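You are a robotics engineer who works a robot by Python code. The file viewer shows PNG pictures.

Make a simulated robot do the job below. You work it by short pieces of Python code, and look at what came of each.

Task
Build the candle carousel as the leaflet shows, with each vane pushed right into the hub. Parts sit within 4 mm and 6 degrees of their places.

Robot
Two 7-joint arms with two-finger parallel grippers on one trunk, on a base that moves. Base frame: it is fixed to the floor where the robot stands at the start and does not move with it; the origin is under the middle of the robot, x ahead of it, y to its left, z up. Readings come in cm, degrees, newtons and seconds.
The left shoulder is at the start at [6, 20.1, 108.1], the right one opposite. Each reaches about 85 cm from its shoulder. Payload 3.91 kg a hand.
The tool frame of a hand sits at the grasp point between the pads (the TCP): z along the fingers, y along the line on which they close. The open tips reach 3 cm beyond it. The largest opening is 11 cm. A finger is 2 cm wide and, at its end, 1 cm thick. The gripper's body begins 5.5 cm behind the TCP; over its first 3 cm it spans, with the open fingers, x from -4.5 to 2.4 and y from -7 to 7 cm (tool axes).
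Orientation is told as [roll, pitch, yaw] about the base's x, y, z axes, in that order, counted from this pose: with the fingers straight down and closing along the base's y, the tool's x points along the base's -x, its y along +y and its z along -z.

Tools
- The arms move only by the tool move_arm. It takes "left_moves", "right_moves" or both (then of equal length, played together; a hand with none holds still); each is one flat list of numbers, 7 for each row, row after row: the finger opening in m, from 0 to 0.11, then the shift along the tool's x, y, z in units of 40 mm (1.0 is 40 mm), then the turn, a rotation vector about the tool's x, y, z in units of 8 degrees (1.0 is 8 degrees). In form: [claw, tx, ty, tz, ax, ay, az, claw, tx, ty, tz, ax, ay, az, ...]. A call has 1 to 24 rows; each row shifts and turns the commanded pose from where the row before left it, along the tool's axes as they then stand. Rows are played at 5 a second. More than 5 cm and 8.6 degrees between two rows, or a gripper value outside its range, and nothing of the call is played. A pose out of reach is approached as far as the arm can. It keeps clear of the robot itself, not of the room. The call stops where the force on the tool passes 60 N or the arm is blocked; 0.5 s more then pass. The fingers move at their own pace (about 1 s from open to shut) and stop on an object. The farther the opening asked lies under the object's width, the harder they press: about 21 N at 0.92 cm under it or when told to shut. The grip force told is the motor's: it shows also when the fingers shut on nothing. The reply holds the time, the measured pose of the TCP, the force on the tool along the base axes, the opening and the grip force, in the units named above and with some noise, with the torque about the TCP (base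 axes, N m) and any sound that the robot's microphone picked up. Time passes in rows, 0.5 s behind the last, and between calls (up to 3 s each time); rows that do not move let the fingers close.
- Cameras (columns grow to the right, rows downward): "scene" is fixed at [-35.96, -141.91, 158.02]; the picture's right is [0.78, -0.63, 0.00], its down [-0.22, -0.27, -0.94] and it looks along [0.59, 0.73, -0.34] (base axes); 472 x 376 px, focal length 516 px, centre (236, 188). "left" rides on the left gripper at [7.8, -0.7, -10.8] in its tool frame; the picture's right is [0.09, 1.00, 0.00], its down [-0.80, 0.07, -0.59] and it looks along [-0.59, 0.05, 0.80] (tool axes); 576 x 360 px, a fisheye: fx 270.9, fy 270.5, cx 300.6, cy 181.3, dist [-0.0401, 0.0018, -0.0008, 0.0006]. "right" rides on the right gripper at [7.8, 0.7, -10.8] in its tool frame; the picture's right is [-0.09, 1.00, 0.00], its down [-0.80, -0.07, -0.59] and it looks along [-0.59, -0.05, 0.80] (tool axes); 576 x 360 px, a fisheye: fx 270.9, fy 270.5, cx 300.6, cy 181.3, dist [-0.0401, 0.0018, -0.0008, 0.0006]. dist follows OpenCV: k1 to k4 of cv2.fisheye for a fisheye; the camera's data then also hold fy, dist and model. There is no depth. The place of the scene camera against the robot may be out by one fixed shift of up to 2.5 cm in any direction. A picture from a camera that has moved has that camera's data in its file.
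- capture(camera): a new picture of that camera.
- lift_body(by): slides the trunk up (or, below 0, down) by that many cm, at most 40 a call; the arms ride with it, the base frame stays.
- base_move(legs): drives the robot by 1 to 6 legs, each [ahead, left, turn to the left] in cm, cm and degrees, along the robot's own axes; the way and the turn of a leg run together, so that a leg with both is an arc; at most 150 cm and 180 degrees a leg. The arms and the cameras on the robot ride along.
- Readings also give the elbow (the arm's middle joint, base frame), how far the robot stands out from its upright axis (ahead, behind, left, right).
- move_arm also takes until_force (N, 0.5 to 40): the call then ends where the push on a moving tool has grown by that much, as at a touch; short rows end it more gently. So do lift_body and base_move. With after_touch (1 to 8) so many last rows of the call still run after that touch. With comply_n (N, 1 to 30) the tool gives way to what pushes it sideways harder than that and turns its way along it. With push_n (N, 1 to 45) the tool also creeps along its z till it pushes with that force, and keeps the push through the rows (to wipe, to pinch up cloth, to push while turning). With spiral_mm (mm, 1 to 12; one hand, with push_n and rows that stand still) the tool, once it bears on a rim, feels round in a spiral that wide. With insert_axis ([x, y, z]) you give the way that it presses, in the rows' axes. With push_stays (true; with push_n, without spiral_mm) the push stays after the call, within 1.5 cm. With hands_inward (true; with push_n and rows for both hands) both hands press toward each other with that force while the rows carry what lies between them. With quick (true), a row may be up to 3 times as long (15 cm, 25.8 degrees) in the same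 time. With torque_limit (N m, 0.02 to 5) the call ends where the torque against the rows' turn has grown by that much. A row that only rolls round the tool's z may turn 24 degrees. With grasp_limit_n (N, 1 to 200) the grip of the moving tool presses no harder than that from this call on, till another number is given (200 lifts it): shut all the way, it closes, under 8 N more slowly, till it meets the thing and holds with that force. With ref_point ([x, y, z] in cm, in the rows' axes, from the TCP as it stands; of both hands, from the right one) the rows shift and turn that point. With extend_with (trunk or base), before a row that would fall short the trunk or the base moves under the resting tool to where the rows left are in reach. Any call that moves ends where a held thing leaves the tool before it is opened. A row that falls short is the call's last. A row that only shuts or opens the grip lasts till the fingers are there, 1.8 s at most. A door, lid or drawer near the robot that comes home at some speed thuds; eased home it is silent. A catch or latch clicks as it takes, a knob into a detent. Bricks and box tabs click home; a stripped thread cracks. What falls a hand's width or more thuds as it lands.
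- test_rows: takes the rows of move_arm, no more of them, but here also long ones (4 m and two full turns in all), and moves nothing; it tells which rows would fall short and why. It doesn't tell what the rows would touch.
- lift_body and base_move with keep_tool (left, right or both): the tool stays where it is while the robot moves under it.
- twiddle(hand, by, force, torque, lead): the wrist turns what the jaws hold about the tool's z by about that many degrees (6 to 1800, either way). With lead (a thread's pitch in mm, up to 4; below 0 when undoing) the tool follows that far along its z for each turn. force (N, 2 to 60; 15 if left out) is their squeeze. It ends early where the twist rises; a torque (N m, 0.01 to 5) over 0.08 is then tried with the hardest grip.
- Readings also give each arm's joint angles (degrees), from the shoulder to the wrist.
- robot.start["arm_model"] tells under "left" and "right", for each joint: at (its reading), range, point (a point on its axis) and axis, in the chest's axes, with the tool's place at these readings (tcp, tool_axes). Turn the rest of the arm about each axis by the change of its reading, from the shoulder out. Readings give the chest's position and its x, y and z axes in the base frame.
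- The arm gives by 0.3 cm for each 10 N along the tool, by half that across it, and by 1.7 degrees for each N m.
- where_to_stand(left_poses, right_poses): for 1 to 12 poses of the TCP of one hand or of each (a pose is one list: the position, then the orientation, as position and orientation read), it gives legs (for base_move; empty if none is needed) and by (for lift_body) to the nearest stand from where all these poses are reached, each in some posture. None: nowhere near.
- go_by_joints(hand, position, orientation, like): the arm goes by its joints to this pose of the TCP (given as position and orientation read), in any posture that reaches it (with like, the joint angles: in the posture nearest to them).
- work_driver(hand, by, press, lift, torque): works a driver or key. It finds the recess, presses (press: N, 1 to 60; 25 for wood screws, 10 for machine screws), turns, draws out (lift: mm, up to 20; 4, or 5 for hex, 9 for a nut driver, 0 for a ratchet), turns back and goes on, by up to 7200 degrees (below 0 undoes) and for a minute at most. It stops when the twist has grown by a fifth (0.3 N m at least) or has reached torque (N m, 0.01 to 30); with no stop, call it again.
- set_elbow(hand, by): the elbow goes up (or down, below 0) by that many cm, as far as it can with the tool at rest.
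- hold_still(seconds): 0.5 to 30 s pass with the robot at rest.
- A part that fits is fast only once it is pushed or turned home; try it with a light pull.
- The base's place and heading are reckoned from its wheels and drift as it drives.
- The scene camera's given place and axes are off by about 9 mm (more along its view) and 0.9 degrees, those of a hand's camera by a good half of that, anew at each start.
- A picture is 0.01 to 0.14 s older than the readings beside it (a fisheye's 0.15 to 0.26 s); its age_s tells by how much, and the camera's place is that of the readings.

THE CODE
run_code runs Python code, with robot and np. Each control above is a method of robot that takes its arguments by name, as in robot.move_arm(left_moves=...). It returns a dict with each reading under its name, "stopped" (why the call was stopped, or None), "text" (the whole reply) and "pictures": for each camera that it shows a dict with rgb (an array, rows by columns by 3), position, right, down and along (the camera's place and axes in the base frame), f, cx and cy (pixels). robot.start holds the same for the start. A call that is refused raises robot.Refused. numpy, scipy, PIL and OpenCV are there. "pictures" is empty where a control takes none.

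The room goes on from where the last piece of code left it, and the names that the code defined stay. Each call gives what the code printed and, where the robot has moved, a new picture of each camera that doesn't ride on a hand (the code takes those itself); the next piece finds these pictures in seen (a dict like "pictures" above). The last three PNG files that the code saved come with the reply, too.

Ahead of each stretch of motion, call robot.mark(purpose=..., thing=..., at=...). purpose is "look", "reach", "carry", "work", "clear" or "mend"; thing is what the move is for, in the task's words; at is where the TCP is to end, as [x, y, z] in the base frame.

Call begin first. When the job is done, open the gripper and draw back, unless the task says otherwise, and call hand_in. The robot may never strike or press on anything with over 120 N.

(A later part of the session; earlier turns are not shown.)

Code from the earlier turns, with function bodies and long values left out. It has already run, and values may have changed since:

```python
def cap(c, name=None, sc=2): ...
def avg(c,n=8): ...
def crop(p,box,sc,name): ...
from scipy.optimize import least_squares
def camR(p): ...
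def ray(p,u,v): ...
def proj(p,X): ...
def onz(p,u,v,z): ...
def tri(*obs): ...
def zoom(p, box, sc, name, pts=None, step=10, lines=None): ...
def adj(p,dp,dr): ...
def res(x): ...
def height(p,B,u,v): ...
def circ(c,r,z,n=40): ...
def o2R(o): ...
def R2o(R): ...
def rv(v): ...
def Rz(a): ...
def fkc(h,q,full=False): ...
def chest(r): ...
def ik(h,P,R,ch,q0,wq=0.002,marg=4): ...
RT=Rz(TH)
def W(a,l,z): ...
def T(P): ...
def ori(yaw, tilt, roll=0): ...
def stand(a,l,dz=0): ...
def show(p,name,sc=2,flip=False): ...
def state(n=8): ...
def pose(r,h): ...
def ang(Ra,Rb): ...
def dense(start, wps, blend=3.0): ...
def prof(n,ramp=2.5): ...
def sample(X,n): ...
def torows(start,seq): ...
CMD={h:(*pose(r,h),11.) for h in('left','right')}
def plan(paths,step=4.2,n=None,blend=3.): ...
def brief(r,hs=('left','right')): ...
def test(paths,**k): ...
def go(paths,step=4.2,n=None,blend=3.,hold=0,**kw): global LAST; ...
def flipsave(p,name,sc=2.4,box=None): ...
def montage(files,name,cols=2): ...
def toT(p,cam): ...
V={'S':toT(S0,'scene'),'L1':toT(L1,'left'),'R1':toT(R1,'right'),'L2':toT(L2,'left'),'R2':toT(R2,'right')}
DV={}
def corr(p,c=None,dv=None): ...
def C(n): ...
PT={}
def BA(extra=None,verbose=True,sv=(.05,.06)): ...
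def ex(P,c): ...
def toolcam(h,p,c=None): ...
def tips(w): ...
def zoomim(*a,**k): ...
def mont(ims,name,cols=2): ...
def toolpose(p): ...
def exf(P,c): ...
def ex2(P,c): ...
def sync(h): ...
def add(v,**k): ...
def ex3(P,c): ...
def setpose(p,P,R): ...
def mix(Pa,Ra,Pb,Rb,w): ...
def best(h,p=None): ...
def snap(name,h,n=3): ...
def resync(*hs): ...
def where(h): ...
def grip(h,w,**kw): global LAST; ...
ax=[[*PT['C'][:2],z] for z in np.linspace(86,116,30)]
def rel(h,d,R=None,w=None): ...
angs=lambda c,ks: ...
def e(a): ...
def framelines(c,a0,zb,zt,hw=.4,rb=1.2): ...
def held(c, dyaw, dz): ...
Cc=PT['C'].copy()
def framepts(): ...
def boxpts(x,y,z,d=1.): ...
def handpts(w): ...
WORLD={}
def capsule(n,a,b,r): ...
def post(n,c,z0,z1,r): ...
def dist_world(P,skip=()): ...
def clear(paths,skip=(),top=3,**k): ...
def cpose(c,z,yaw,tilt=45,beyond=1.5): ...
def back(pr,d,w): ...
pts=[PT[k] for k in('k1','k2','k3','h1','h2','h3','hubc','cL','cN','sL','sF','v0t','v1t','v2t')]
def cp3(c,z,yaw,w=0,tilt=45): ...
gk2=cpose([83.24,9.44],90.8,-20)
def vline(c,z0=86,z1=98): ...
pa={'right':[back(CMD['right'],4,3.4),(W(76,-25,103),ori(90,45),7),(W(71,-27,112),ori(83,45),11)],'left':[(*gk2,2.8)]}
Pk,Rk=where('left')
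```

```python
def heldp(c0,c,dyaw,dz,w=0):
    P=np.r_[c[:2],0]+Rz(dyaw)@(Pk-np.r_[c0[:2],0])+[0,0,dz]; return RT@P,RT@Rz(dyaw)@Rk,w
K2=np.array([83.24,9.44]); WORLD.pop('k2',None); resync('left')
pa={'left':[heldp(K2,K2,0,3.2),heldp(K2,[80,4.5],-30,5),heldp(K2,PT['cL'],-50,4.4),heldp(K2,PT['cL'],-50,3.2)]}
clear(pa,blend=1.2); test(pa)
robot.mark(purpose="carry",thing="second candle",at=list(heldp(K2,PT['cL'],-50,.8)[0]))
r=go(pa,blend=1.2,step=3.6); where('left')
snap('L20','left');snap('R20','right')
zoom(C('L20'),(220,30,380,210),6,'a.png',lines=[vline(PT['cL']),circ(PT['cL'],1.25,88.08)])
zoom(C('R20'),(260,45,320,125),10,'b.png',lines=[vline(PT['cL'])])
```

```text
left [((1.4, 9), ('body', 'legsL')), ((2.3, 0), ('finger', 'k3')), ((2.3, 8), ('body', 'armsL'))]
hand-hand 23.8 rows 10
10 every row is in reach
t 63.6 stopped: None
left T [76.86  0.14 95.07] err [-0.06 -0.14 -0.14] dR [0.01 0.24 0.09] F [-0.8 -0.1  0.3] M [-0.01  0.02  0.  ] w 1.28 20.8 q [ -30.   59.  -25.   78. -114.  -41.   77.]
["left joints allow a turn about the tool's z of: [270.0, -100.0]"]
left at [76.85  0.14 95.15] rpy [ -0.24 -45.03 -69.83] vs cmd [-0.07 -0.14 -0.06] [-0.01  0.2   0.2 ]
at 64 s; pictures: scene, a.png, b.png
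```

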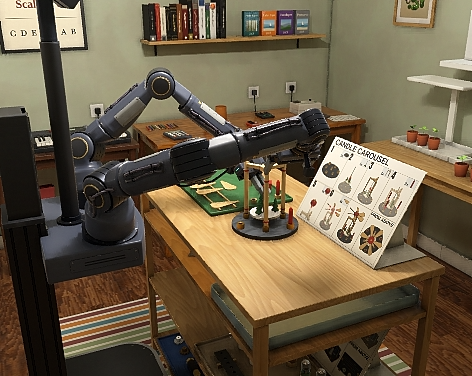

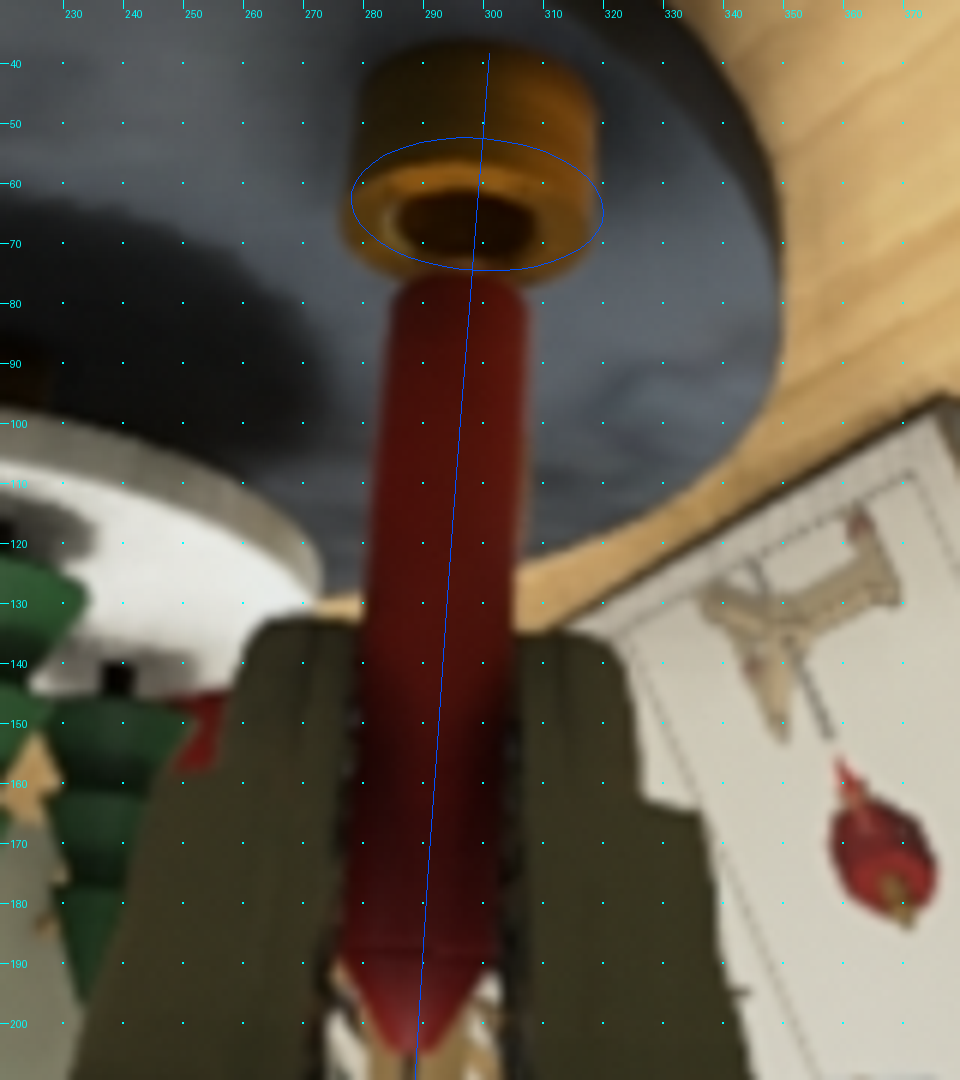

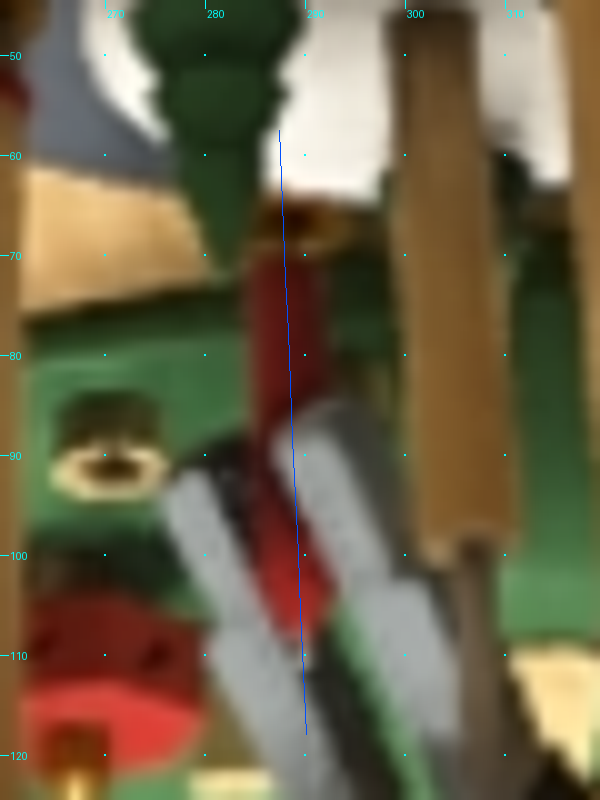

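```python
base_l=[circ(Cc,11,86.35,120)]
zoom(C('L20'),(60,0,460,200),3.8,'a.png',pts=[PT[k] for k in('leafL','leafR','sF','sL','cN','cR','cL','sR','C')],lines=base_l+[ax,vline(PT['sF'],86,106),vline(PT['sL'],86,106),vline(PT['sR'],86,106)],step=20)
zoom(C('R20'),(210,0,390,190),6,'b.png',pts=[PT[k] for k in('leafL','leafR','sF','sL','cN','cR','cL','sR','h1','h2','h3','k3')],lines=base_l+[ax,vline(PT['sF'],86,106),vline(PT['sL'],86,106),vline(PT['sR'],86,106)])
zoom(C('R3'),(330,0,576,110),6,'c.png',lines=base_l)
```

```text
at 64 s; pictures: a.png, b.png, c.png
```

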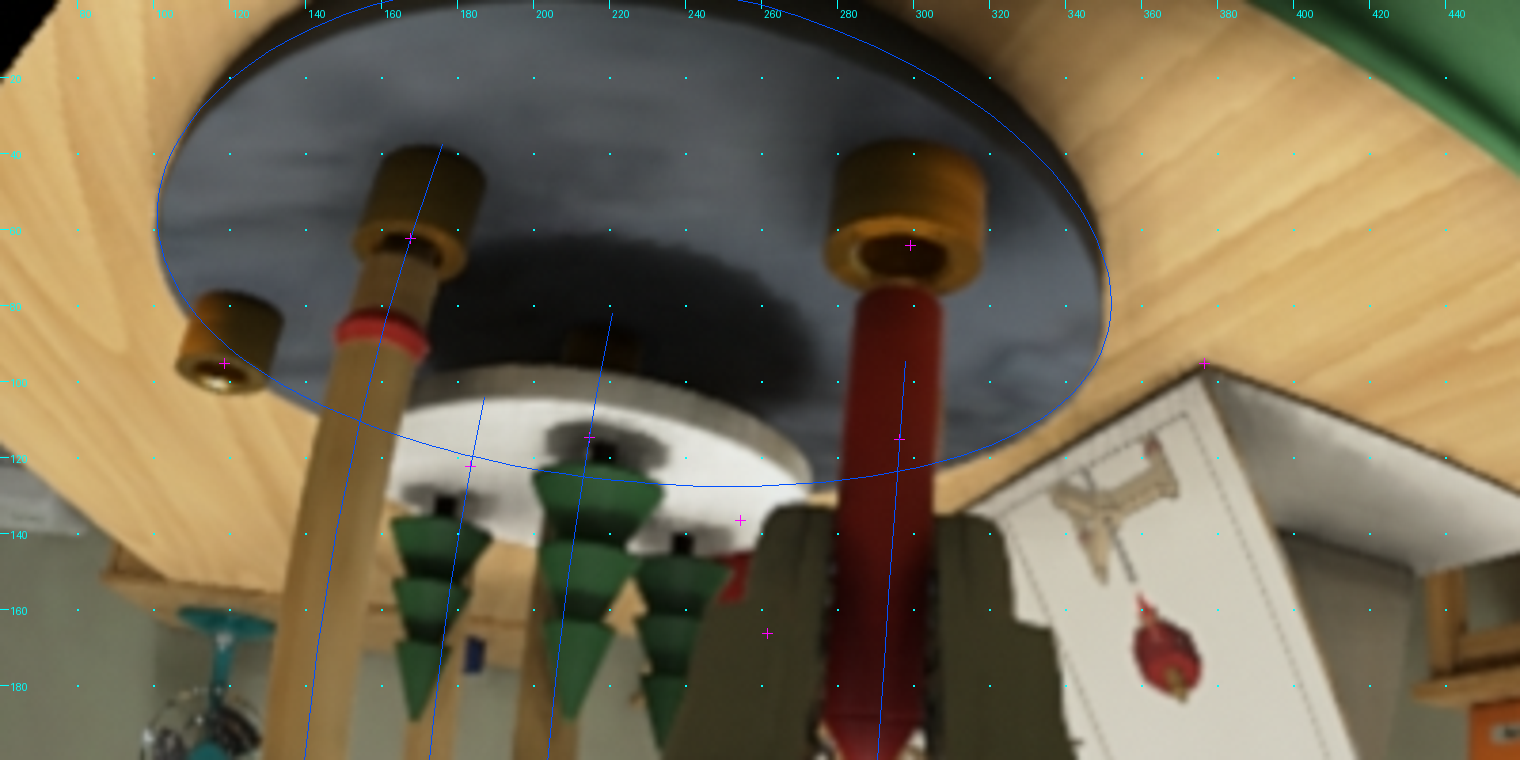

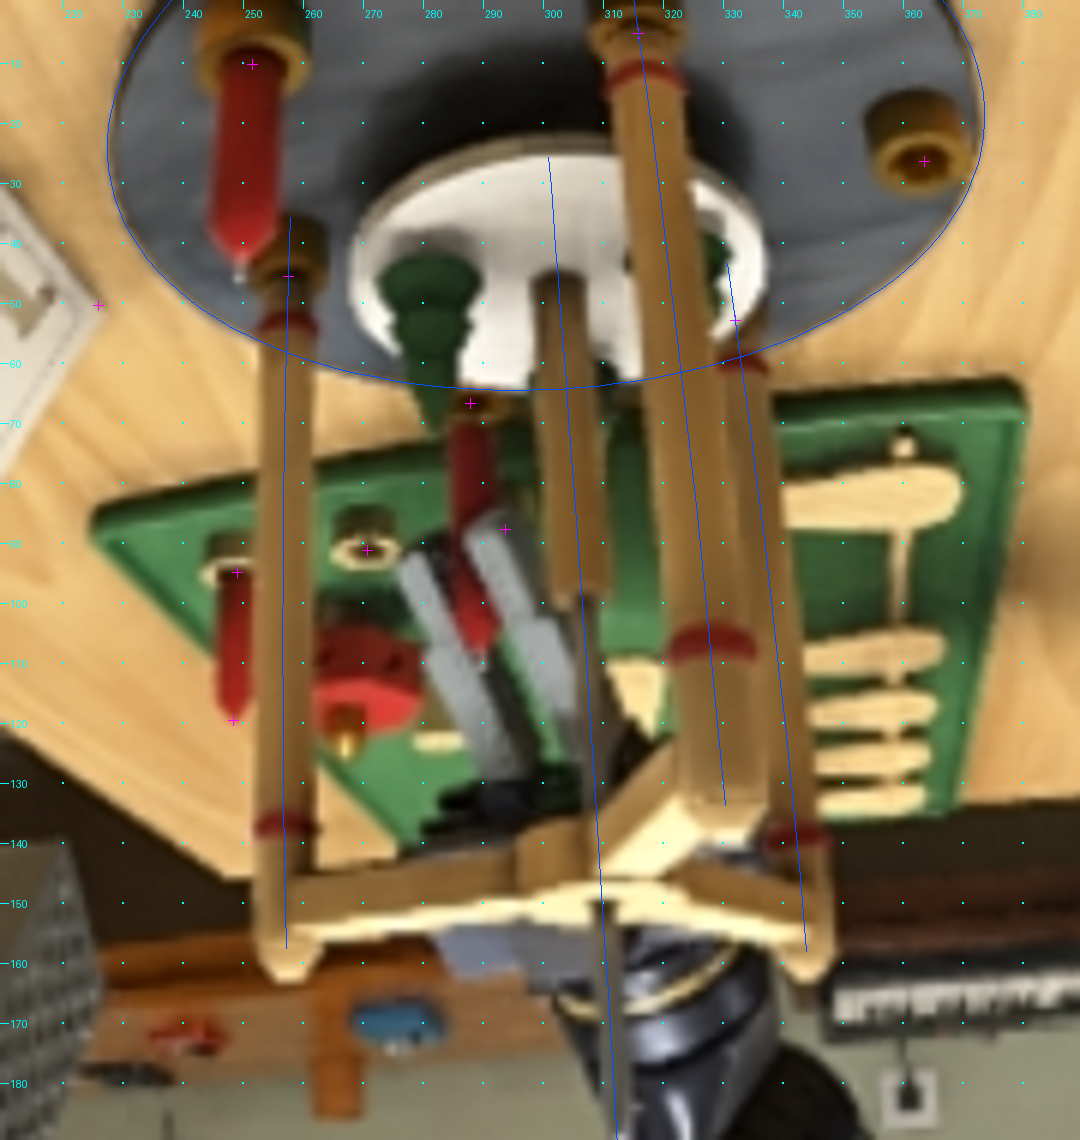

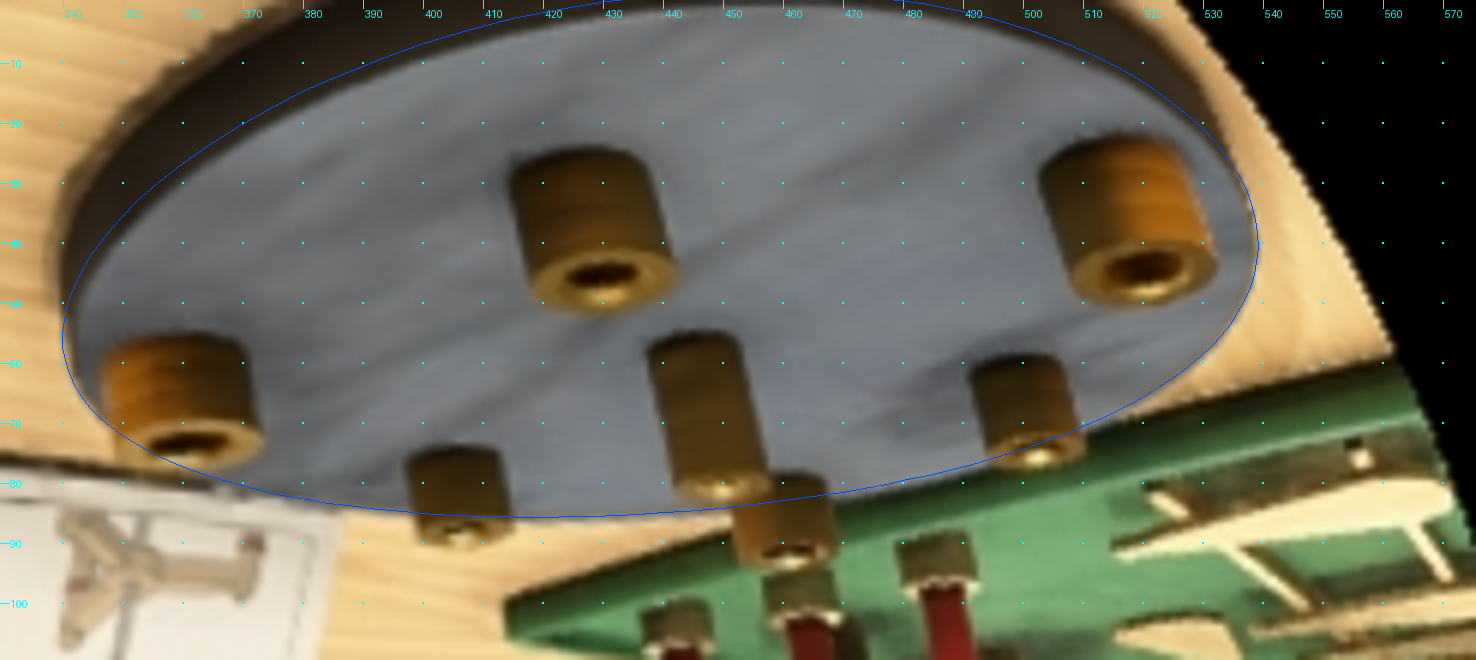

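```python
def pnp(n,obs,sv=(.12,.12),s_px=.4):
    X=np.array([PT[k] for k in obs]); uv=np.array(list(obs.values()))
    f=lambda d:np.r_[d/np.repeat(sv,3),((proj(corr(V[n],None,d),X)-uv)/s_px).ravel()]
    s=least_squares(f,np.zeros(6)); DV[n]=s.x; print(n,'shift(T)',camR(V[n]).T@s.x[:3],'rot',s.x[3:],'res',s.fun[6:]*s_px)
def truetool(n):
    c=C(n); t=toolcam(V[n]['cam'],V[n]); R=camR(c).T@camR(t); return c['position']-R@t['position'],R
mont([zoomim(C('L20'),b,9) for b in[(100,70,145,115),(145,40,195,95),(270,40,325,95),(355,80,400,125)]]+[zoomim(C('L19'),b,9) for b in[(225,25,290,75),(268,70,338,135)]],'a.png',3)
```

```text
at 64 s; pictures: a.png
```

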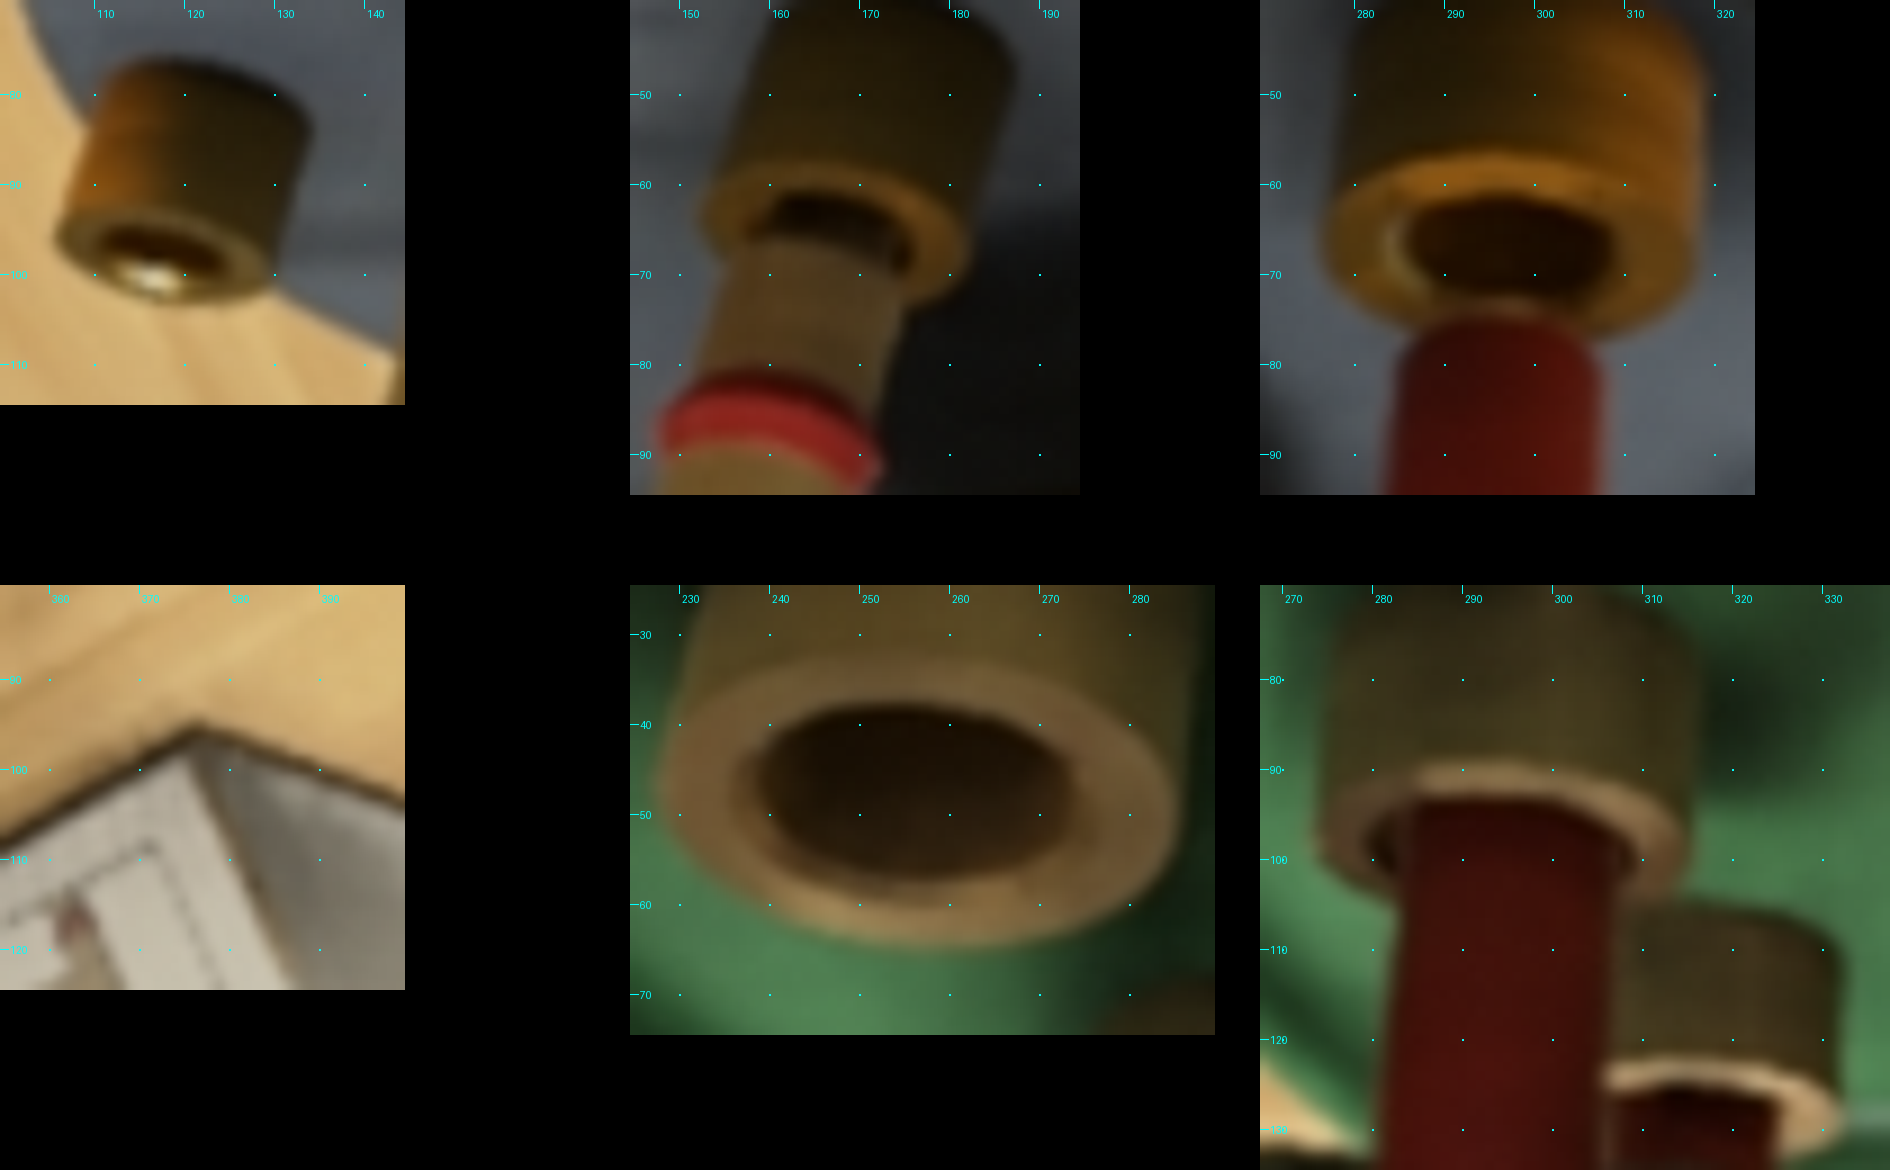

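```python
pnp('L20',{'cN':(117.8,97.4),'sL':(167.1,65.1),'cL':(297.2,66.3),'leafL':(375.5,97.3)})
pnp('L19',{'h1':(256.7,48.3),'h2':(294.6,98.5),'h3':(317,127.8)})
P0,Rr0=truetool('L19'); P1,Rr1=truetool('L20')
foot=P1+Rr1@Rr0.T@(np.r_[PT['h2'][:2],85.55]-P0); print(foot,PT['cL'],foot-PT['cL'])
```

```text
L20 shift(T) [ 0.03  0.12 -0.09] rot [0.11 0.02 0.03] res [ 0.32 -0.15 -0.52 -0.22  0.32  0.49 -0.07 -0.44]
L19 shift(T) [-0.04 -0.04 -0.13] rot [ 0.07 -0.02 -0.01] res [-0.19  0.07  0.59 -0.05 -0.45 -0.17]
[77.27 -0.79 88.71] [77.26 -0.78 88.08] [ 0.01 -0.    0.64]
at 64 s; pictures: none, as the robot has not moved
```

```python
r=go({'left':[rel('left',[0,0,-2.9])]},step=.45,until_force=9); P,R=where('left'); print('raise',P[2]-Pk[2])
snap('L21','left')
zoom(C('L21'),(220,30,380,210),4,'a.png',lines=[vline(PT['cL'])])
```

```text
t 66.1 stopped: stopped in row 9 (left hand): the force on the tool changed by as much as was asked; the commanded pose now lies on the row's line, as far along as the tool got
left T [76.94  0.13 92.62] err [ 0.02 -0.15  0.31] dR [-0.18  0.47  0.11] F [-2.52 -0.66  1.2 ] M [-0.04  0.08 -0.01] w 1.28 20.9 q [ -28.   62.  -23.   78. -112.  -40.   73.]
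["left joints allow a turn about the tool's z of: [270.0, -100.0]", "stopped in row 9 (left hand): the force on the tool changed by as much as was asked; the commanded pose now lies on the row's line, as far along as the tool got"]
left at [76.9   0.15 92.62] rpy [ -0.72 -45.08 -69.6 ] vs cmd [-0.04  0.02 -0.  ] [ 0.01  0.02 -0.01]
raise 0.6048989788128409
at 66 s; pictures: scene, a.png
```

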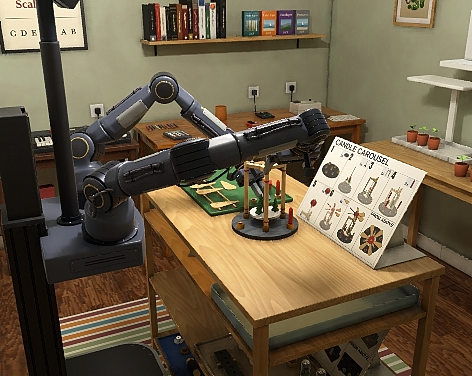

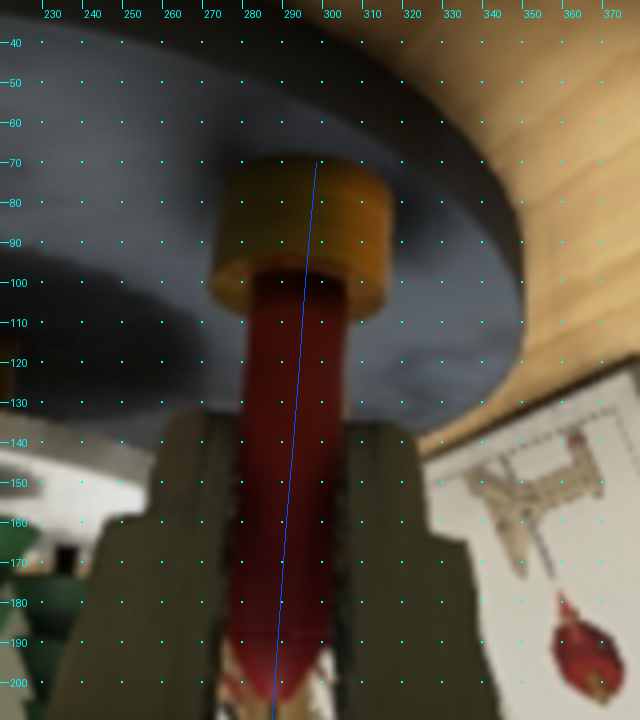

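```python
mont([zoomim(C('R18'),(280,60,335,205),7),zoomim(C('L21'),(265,60,320,205),7),zoomim(C('L19'),(265,60,320,205),7),zoomim(C('R15'),(280,45,335,190),7)],'a.png',4)
```

```text
at 66 s; pictures: a.png
```

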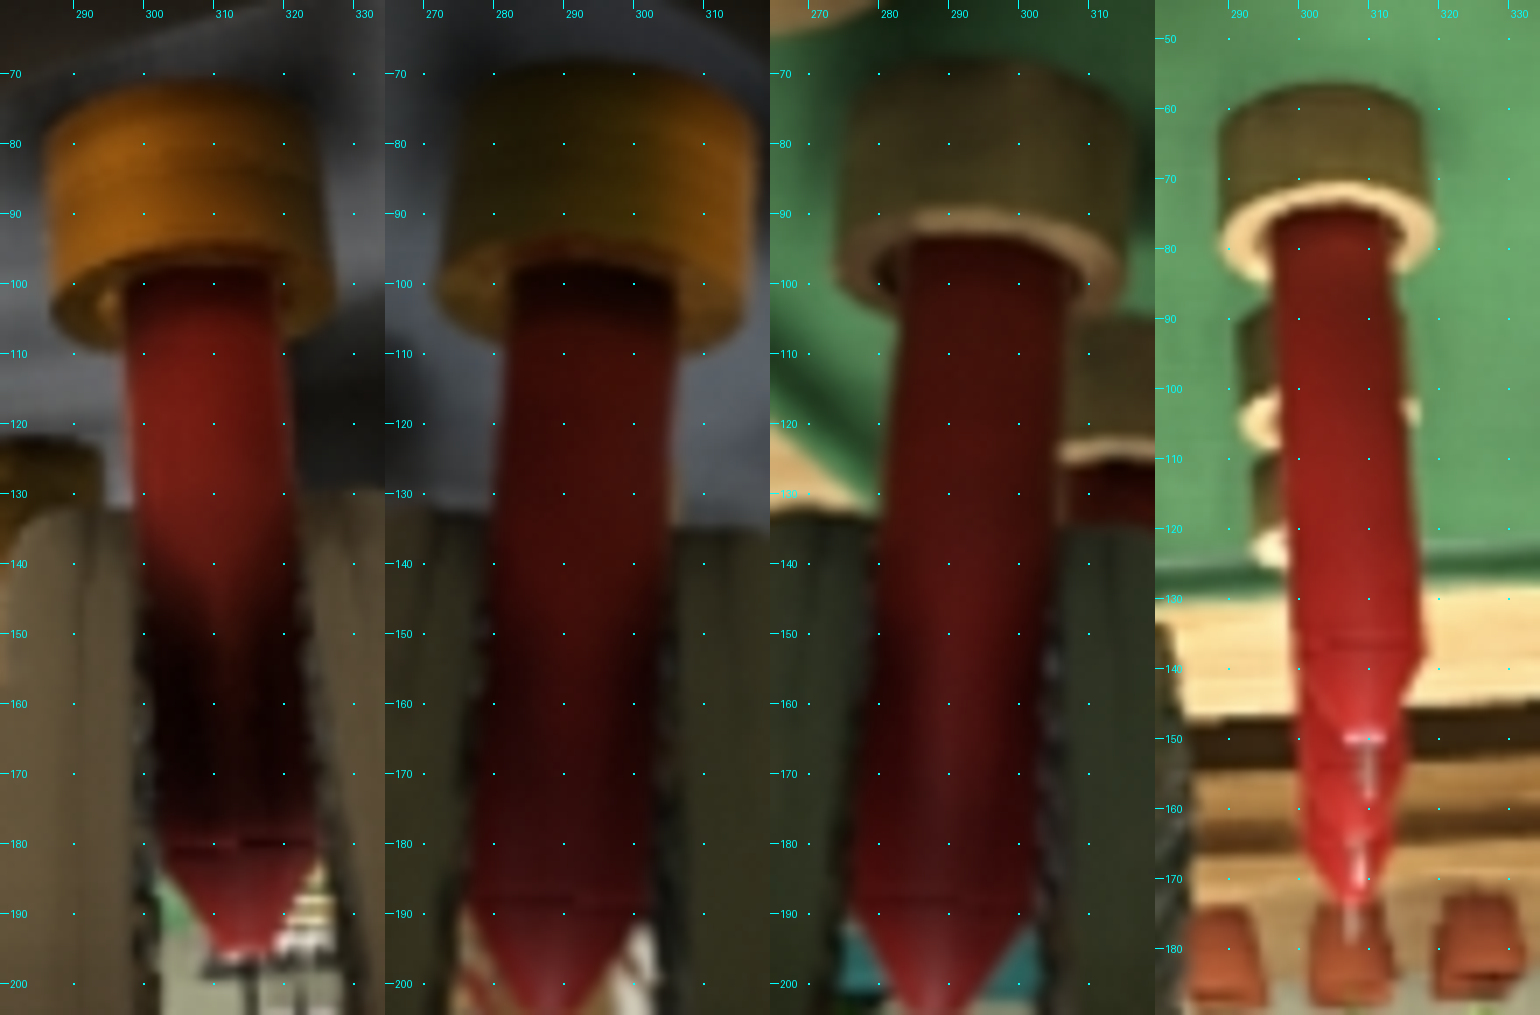

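```python
def hnear(n,c,r_,u,v):
    p=C(n); d=(p['position']-np.r_[c[:2],0])[:2]; d/=np.linalg.norm(d); return height(p,np.r_[c[:2]+d*r_,0],u,v)
for n,c,r_,bot,top,sh in[('R18',PT['cR'],1.24,(305,71),(306.5,94),(313,180)),('L21',PT['cL'],1.24,(297,68),(294.5,92.5),(290,188.3)),('L19',PT['h2'],1.2,(296,67.3),(295,89),(290,188.3)),('R15',PT['h1'],1.2,(303.5,56),(304.5,70.5),(309,136.7))]:
    b,t,s_=hnear(n,c,r_,*bot),hnear(n,c,r_,*top),hnear(n,c,.65,*sh); print(n,round(b,2),round(t,2),round(s_,2),'len',round(s_-b,2))
```

```text
R18 86.72 88.27 93.01 len 6.29
L21 86.63 88.17 93.02 len 6.39
L19 85.72 87.11 92.26 len 6.54
R15 85.86 87.21 92.24 len 6.38
at 66 s; pictures: none, as the robot has not moved
```

```python
robot.mark(purpose="clear",thing="second candle",at=list(back(CMD['left'],4.5,3)[0]))
r=grip('left',3.0); resync('left'); post('k2',PT['cL'],86,94.4,.7)
K3=np.array([88.22,9.47]); gk3=cpose(K3,90.8,-5)
pa={'left':[back(CMD['left'],4.5,3.0),(W(78,8,97.5),ori(-35,45),3),back(gk3,4.5,3),(*gk3,2.8)]}
clear(pa,blend=2,top=5); test(pa)
```

```text
t 66.8 stopped: None
left T [77.12  0.19 92.6 ] err [ 0.18  0.06 -0.02] dR [ 0.31 -0.26 -0.25] F [ 0.87 -0.19 -0.2 ] M [ 0.03  0.01 -0.02] w 2.98 0.1 q [ -28.   62.  -23.   78. -112.  -40.   73.]
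["left joints allow a turn about the tool's z of: [270.0, -100.0]"]
left [((0.7, 0), ('finger', 'k2')), ((0.7, 12), ('finger', 'k3')), ((0.9, 12), ('finger', 'hub')), ((1.7, 12), ('finger', 'h3')), ((2.0, 0), ('body', 'legsL'))]
hand-hand 25.2 rows 13
13 every row is in reach
at 67 s; pictures: scene
```

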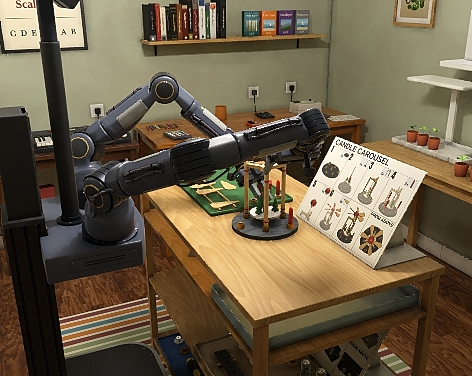

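```python
robot.mark(purpose="reach",thing="third candle",at=list(gk3[0]))
r=go(pa,blend=2,step=3.8); where('left'); snap('L22','left')
zoom(C('L22'),(130,20,500,215),4,'a.png',pts=[PT[k] for k in('h1','h2','h3','k3','leafL')])
```

```text
t 70.4 stopped: None
left T [87.25  9.53 91.87] err [ 0.08 -0.03  0.01] dR [-0.21  0.02  0.29] F [ 0.61 -0.36  0.7 ] M [-0.01  0.01 -0.02] w 2.8 0.1 q [ -45.   77.  -55.   74. -104.  -15.  139.]
["left joints allow a turn about the tool's z of: [350.0, -30.0]"]
left at [87.13  9.57 91.93] rpy [ -0.34 -44.91  -4.49] vs cmd [-0.03  0.    0.07] [-0.23  0.11  0.27]
at 70 s; pictures: scene, a.png
```

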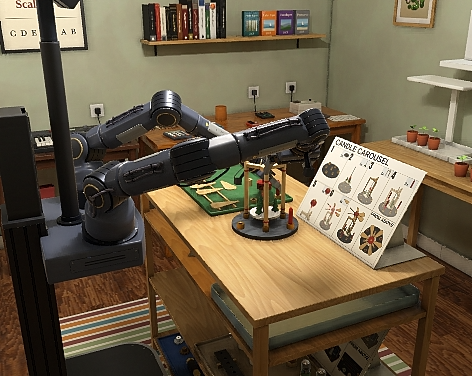

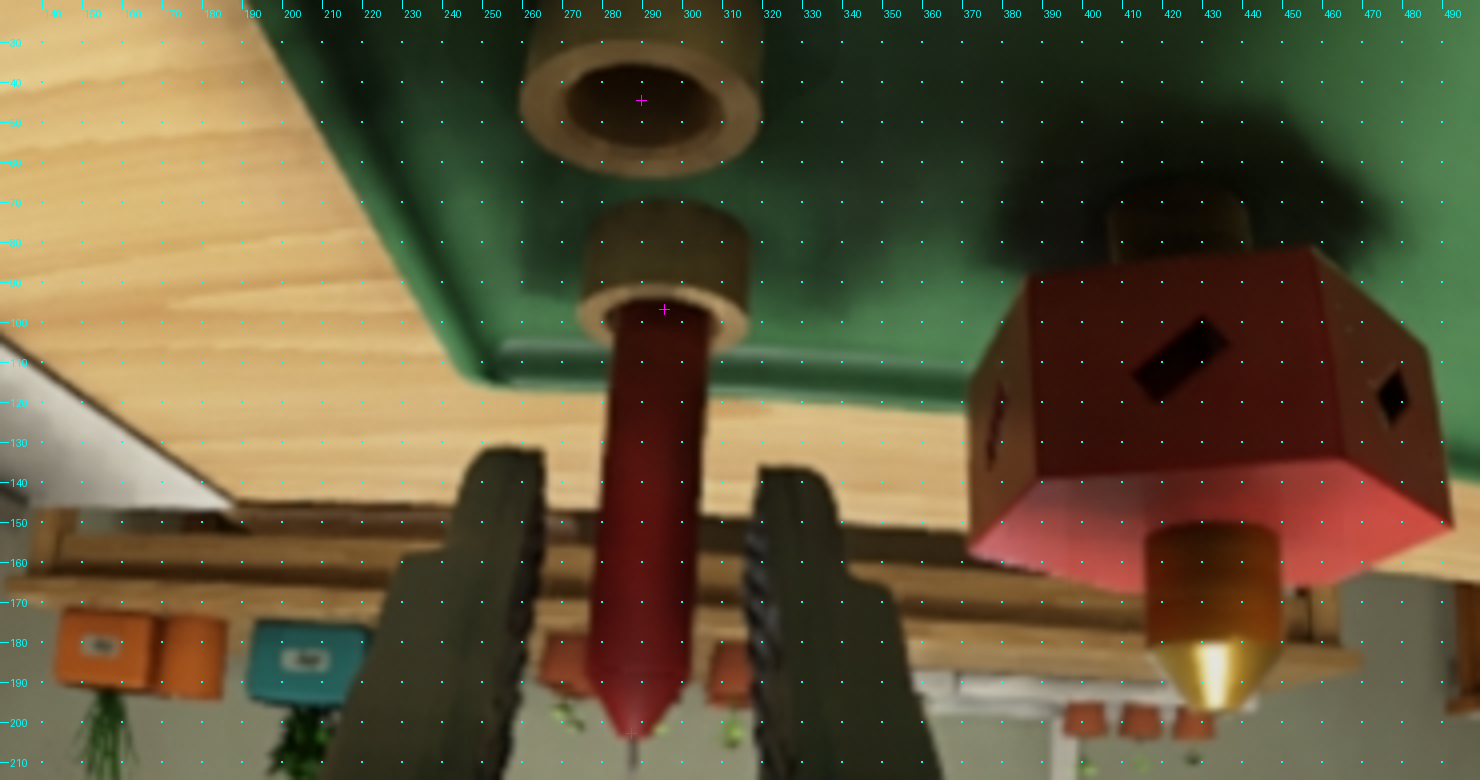

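```python
r=grip('left',0); Pk,Rk=where('left'); WORLD.pop('k3',None); resync('left')
pa={'left':[heldp(K3,K3,0,3.2),heldp(K3,[80,10],-8,5.5),heldp(K3,[68,7],-25,5.5),heldp(K3,[62.5,-2],-28,5),heldp(K3,PT['cN'],-25,4.4),heldp(K3,PT['cN'],-25,3.2)]}
clear(pa,blend=1.5); test(pa)
```

```text
t 71.6 stopped: None
left T [87.28  9.54 91.89] err [ 0.12 -0.02  0.03] dR [-0.38 -0.27  0.45] F [1.09 0.18 1.5 ] M [ 0.01 -0.05  0.02] w 1.36 21.3 q [ -45.   77.  -54.   74. -103.  -14.  138.]
["left joints allow a turn about the tool's z of: [350.0, -30.0]"]
left at [87.18  9.61 91.95] rpy [ -0.55 -45.26  -4.21] vs cmd [0.02 0.04 0.09] [-0.41 -0.22  0.39]
left [((2.2, 0), ('finger', 'hub')), ((2.4, 12), ('body', 'legsL')), ((2.7, 12), ('finger', 'trees'))]
hand-hand 12.7 rows 13
13 every row is in reach
at 72 s; pictures: scene
```

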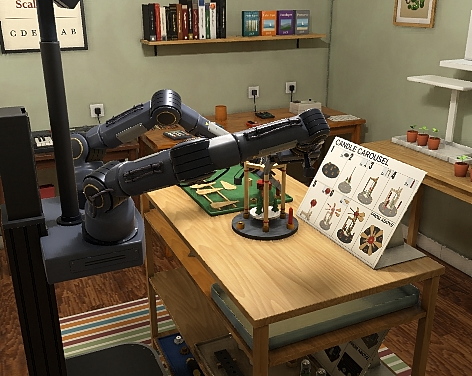

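```python
assert 1.1<r['left_grip_width']<1.4
robot.mark(purpose="carry",thing="third candle",at=list(heldp(K3,PT['cN'],-25,.8)[0]))
r=go(pa,blend=1.5,step=3.8); where('left')
snap('L23','left');snap('R23','right')
zoom(C('L23'),(180,20,480,200),5,'a.png',lines=[vline(PT['cN']),circ(PT['cN'],1.24,88.17)],pts=[PT[k] for k in('sR','sL','cL','cR','leafL')])
zoom(C('R23'),(340,0,400,90),10,'b.png',lines=[vline(PT['cN'])])
```

```text
t 75.3 stopped: None
left T [63.32 -9.29 95.04] err [-0.01  0.09 -0.11] dR [ 0.41  0.07 -0.06] F [ 0.46 -0.19 -0.4 ] M [ 0.03 -0.01 -0.01] w 1.36 20.9 q [-77.  64. -42. 104. -44.  -9.  72.]
["left joints allow a turn about the tool's z of: [140.0, -300.0]"]
left at [63.27 -9.35 95.07] rpy [ -0.21 -44.99 -29.51] vs cmd [-0.06  0.03 -0.08] [ 0.34  0.11 -0.05]
at 75 s; pictures: scene, a.png, b.png
```

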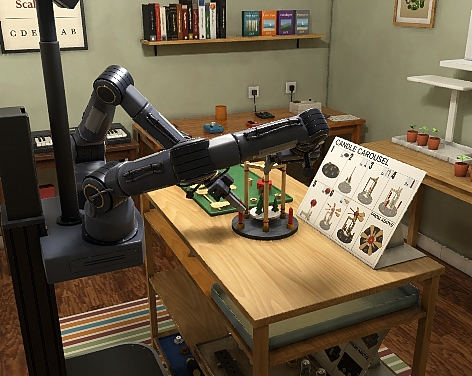

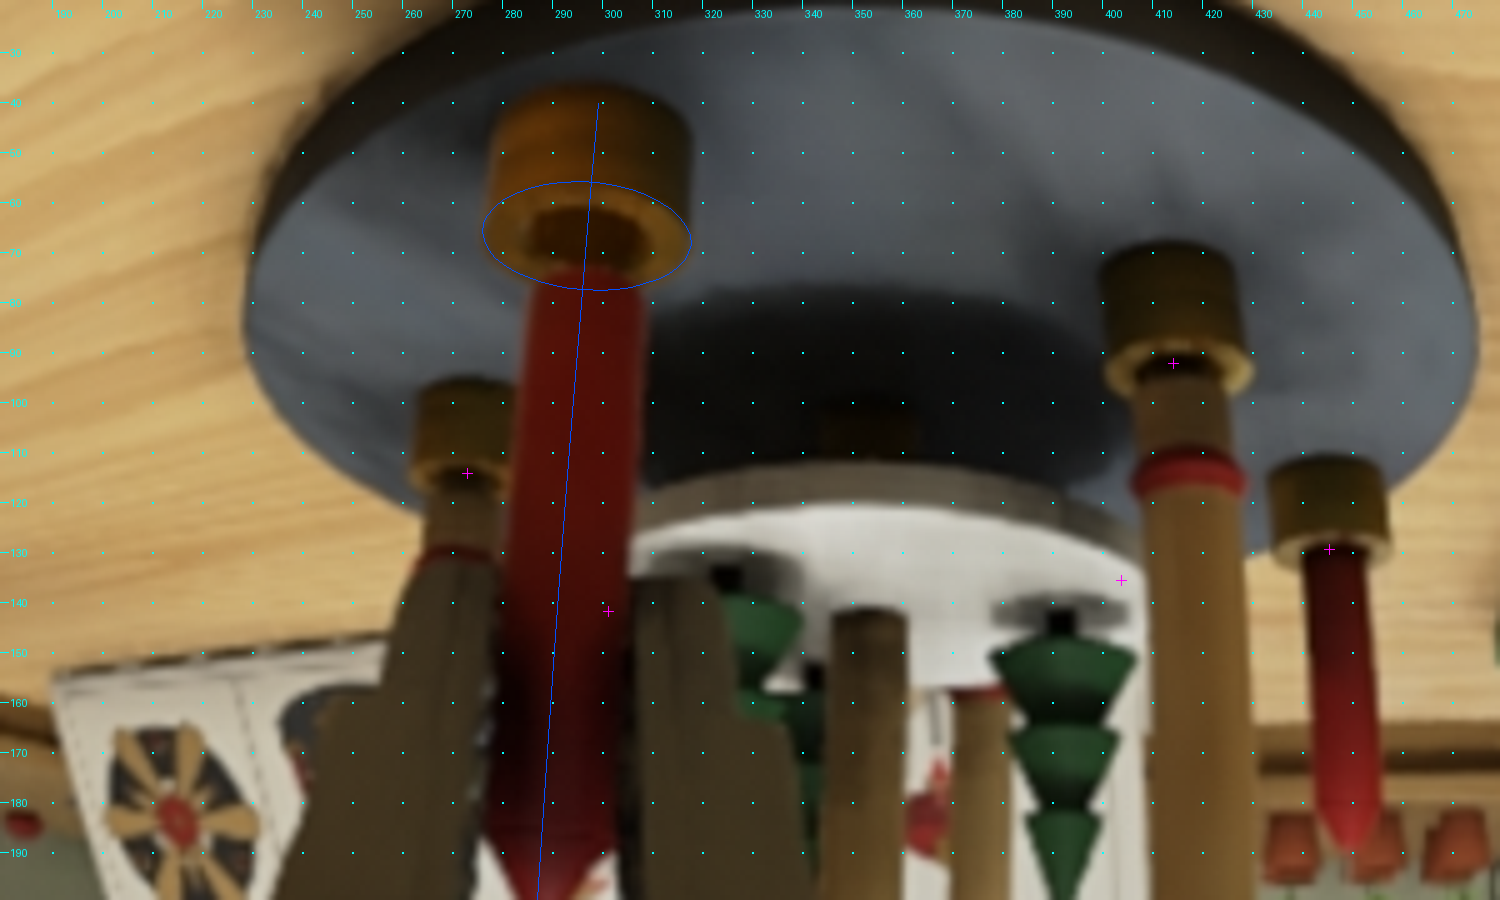

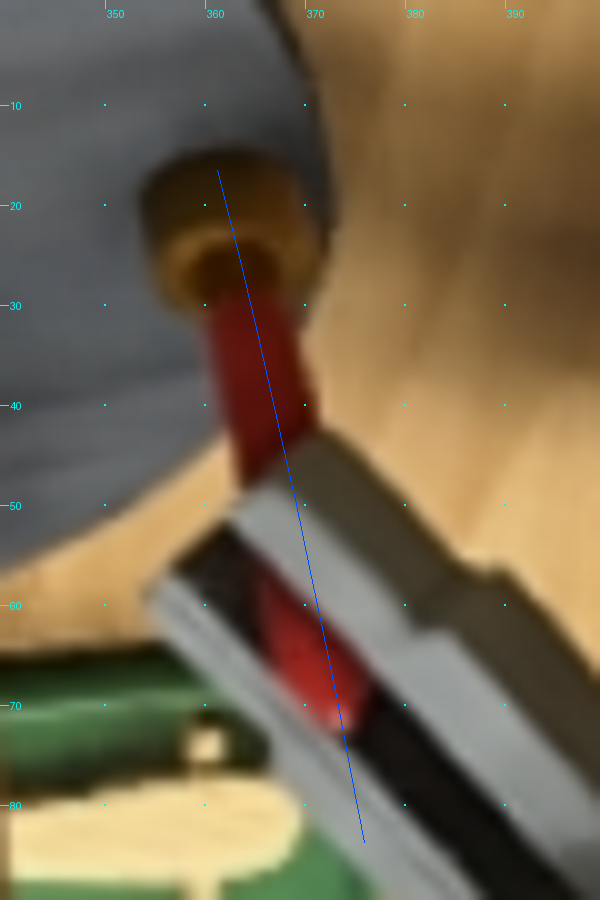

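```python
r=go({'left':[rel('left',[-.02,-.04,-.3]),rel('left',[-.02,-.04,-2.9])]},step=.45,blend=.1,until_force=9); P,R=where('left'); print('raise',P[2]-Pk[2])
snap('L24','left')
zoom(C('L24'),(220,30,380,210),4,'a.png',lines=[vline(PT['cN'])])
```

```text
t 77.5 stopped: stopped in row 9 (left hand): the force on the tool changed by as much as was asked; the commanded pose now lies on the row's line, as far along as the tool got
left T [63.23 -9.27 92.63] err [-0.08  0.15  0.38] dR [-0.12 -0.44 -0.08] F [ 1.69 -1.32  1.5 ] M [-0.05 -0.03  0.  ] w 1.36 20.7 q [-79.  71. -46. 105. -40. -15.  74.]
["left joints allow a turn about the tool's z of: [100.0, -300.0]", "stopped in row 9 (left hand): the force on the tool changed by as much as was asked; the commanded pose now lies on the row's line, as far along as the tool got"]
left at [63.18 -9.26 92.75] rpy [ -0.45 -45.67 -29.34] vs cmd [-0.05  0.02  0.12] [-0.02  0.04  0.03]
raise 0.805292739932014
at 78 s; pictures: scene, a.png
```

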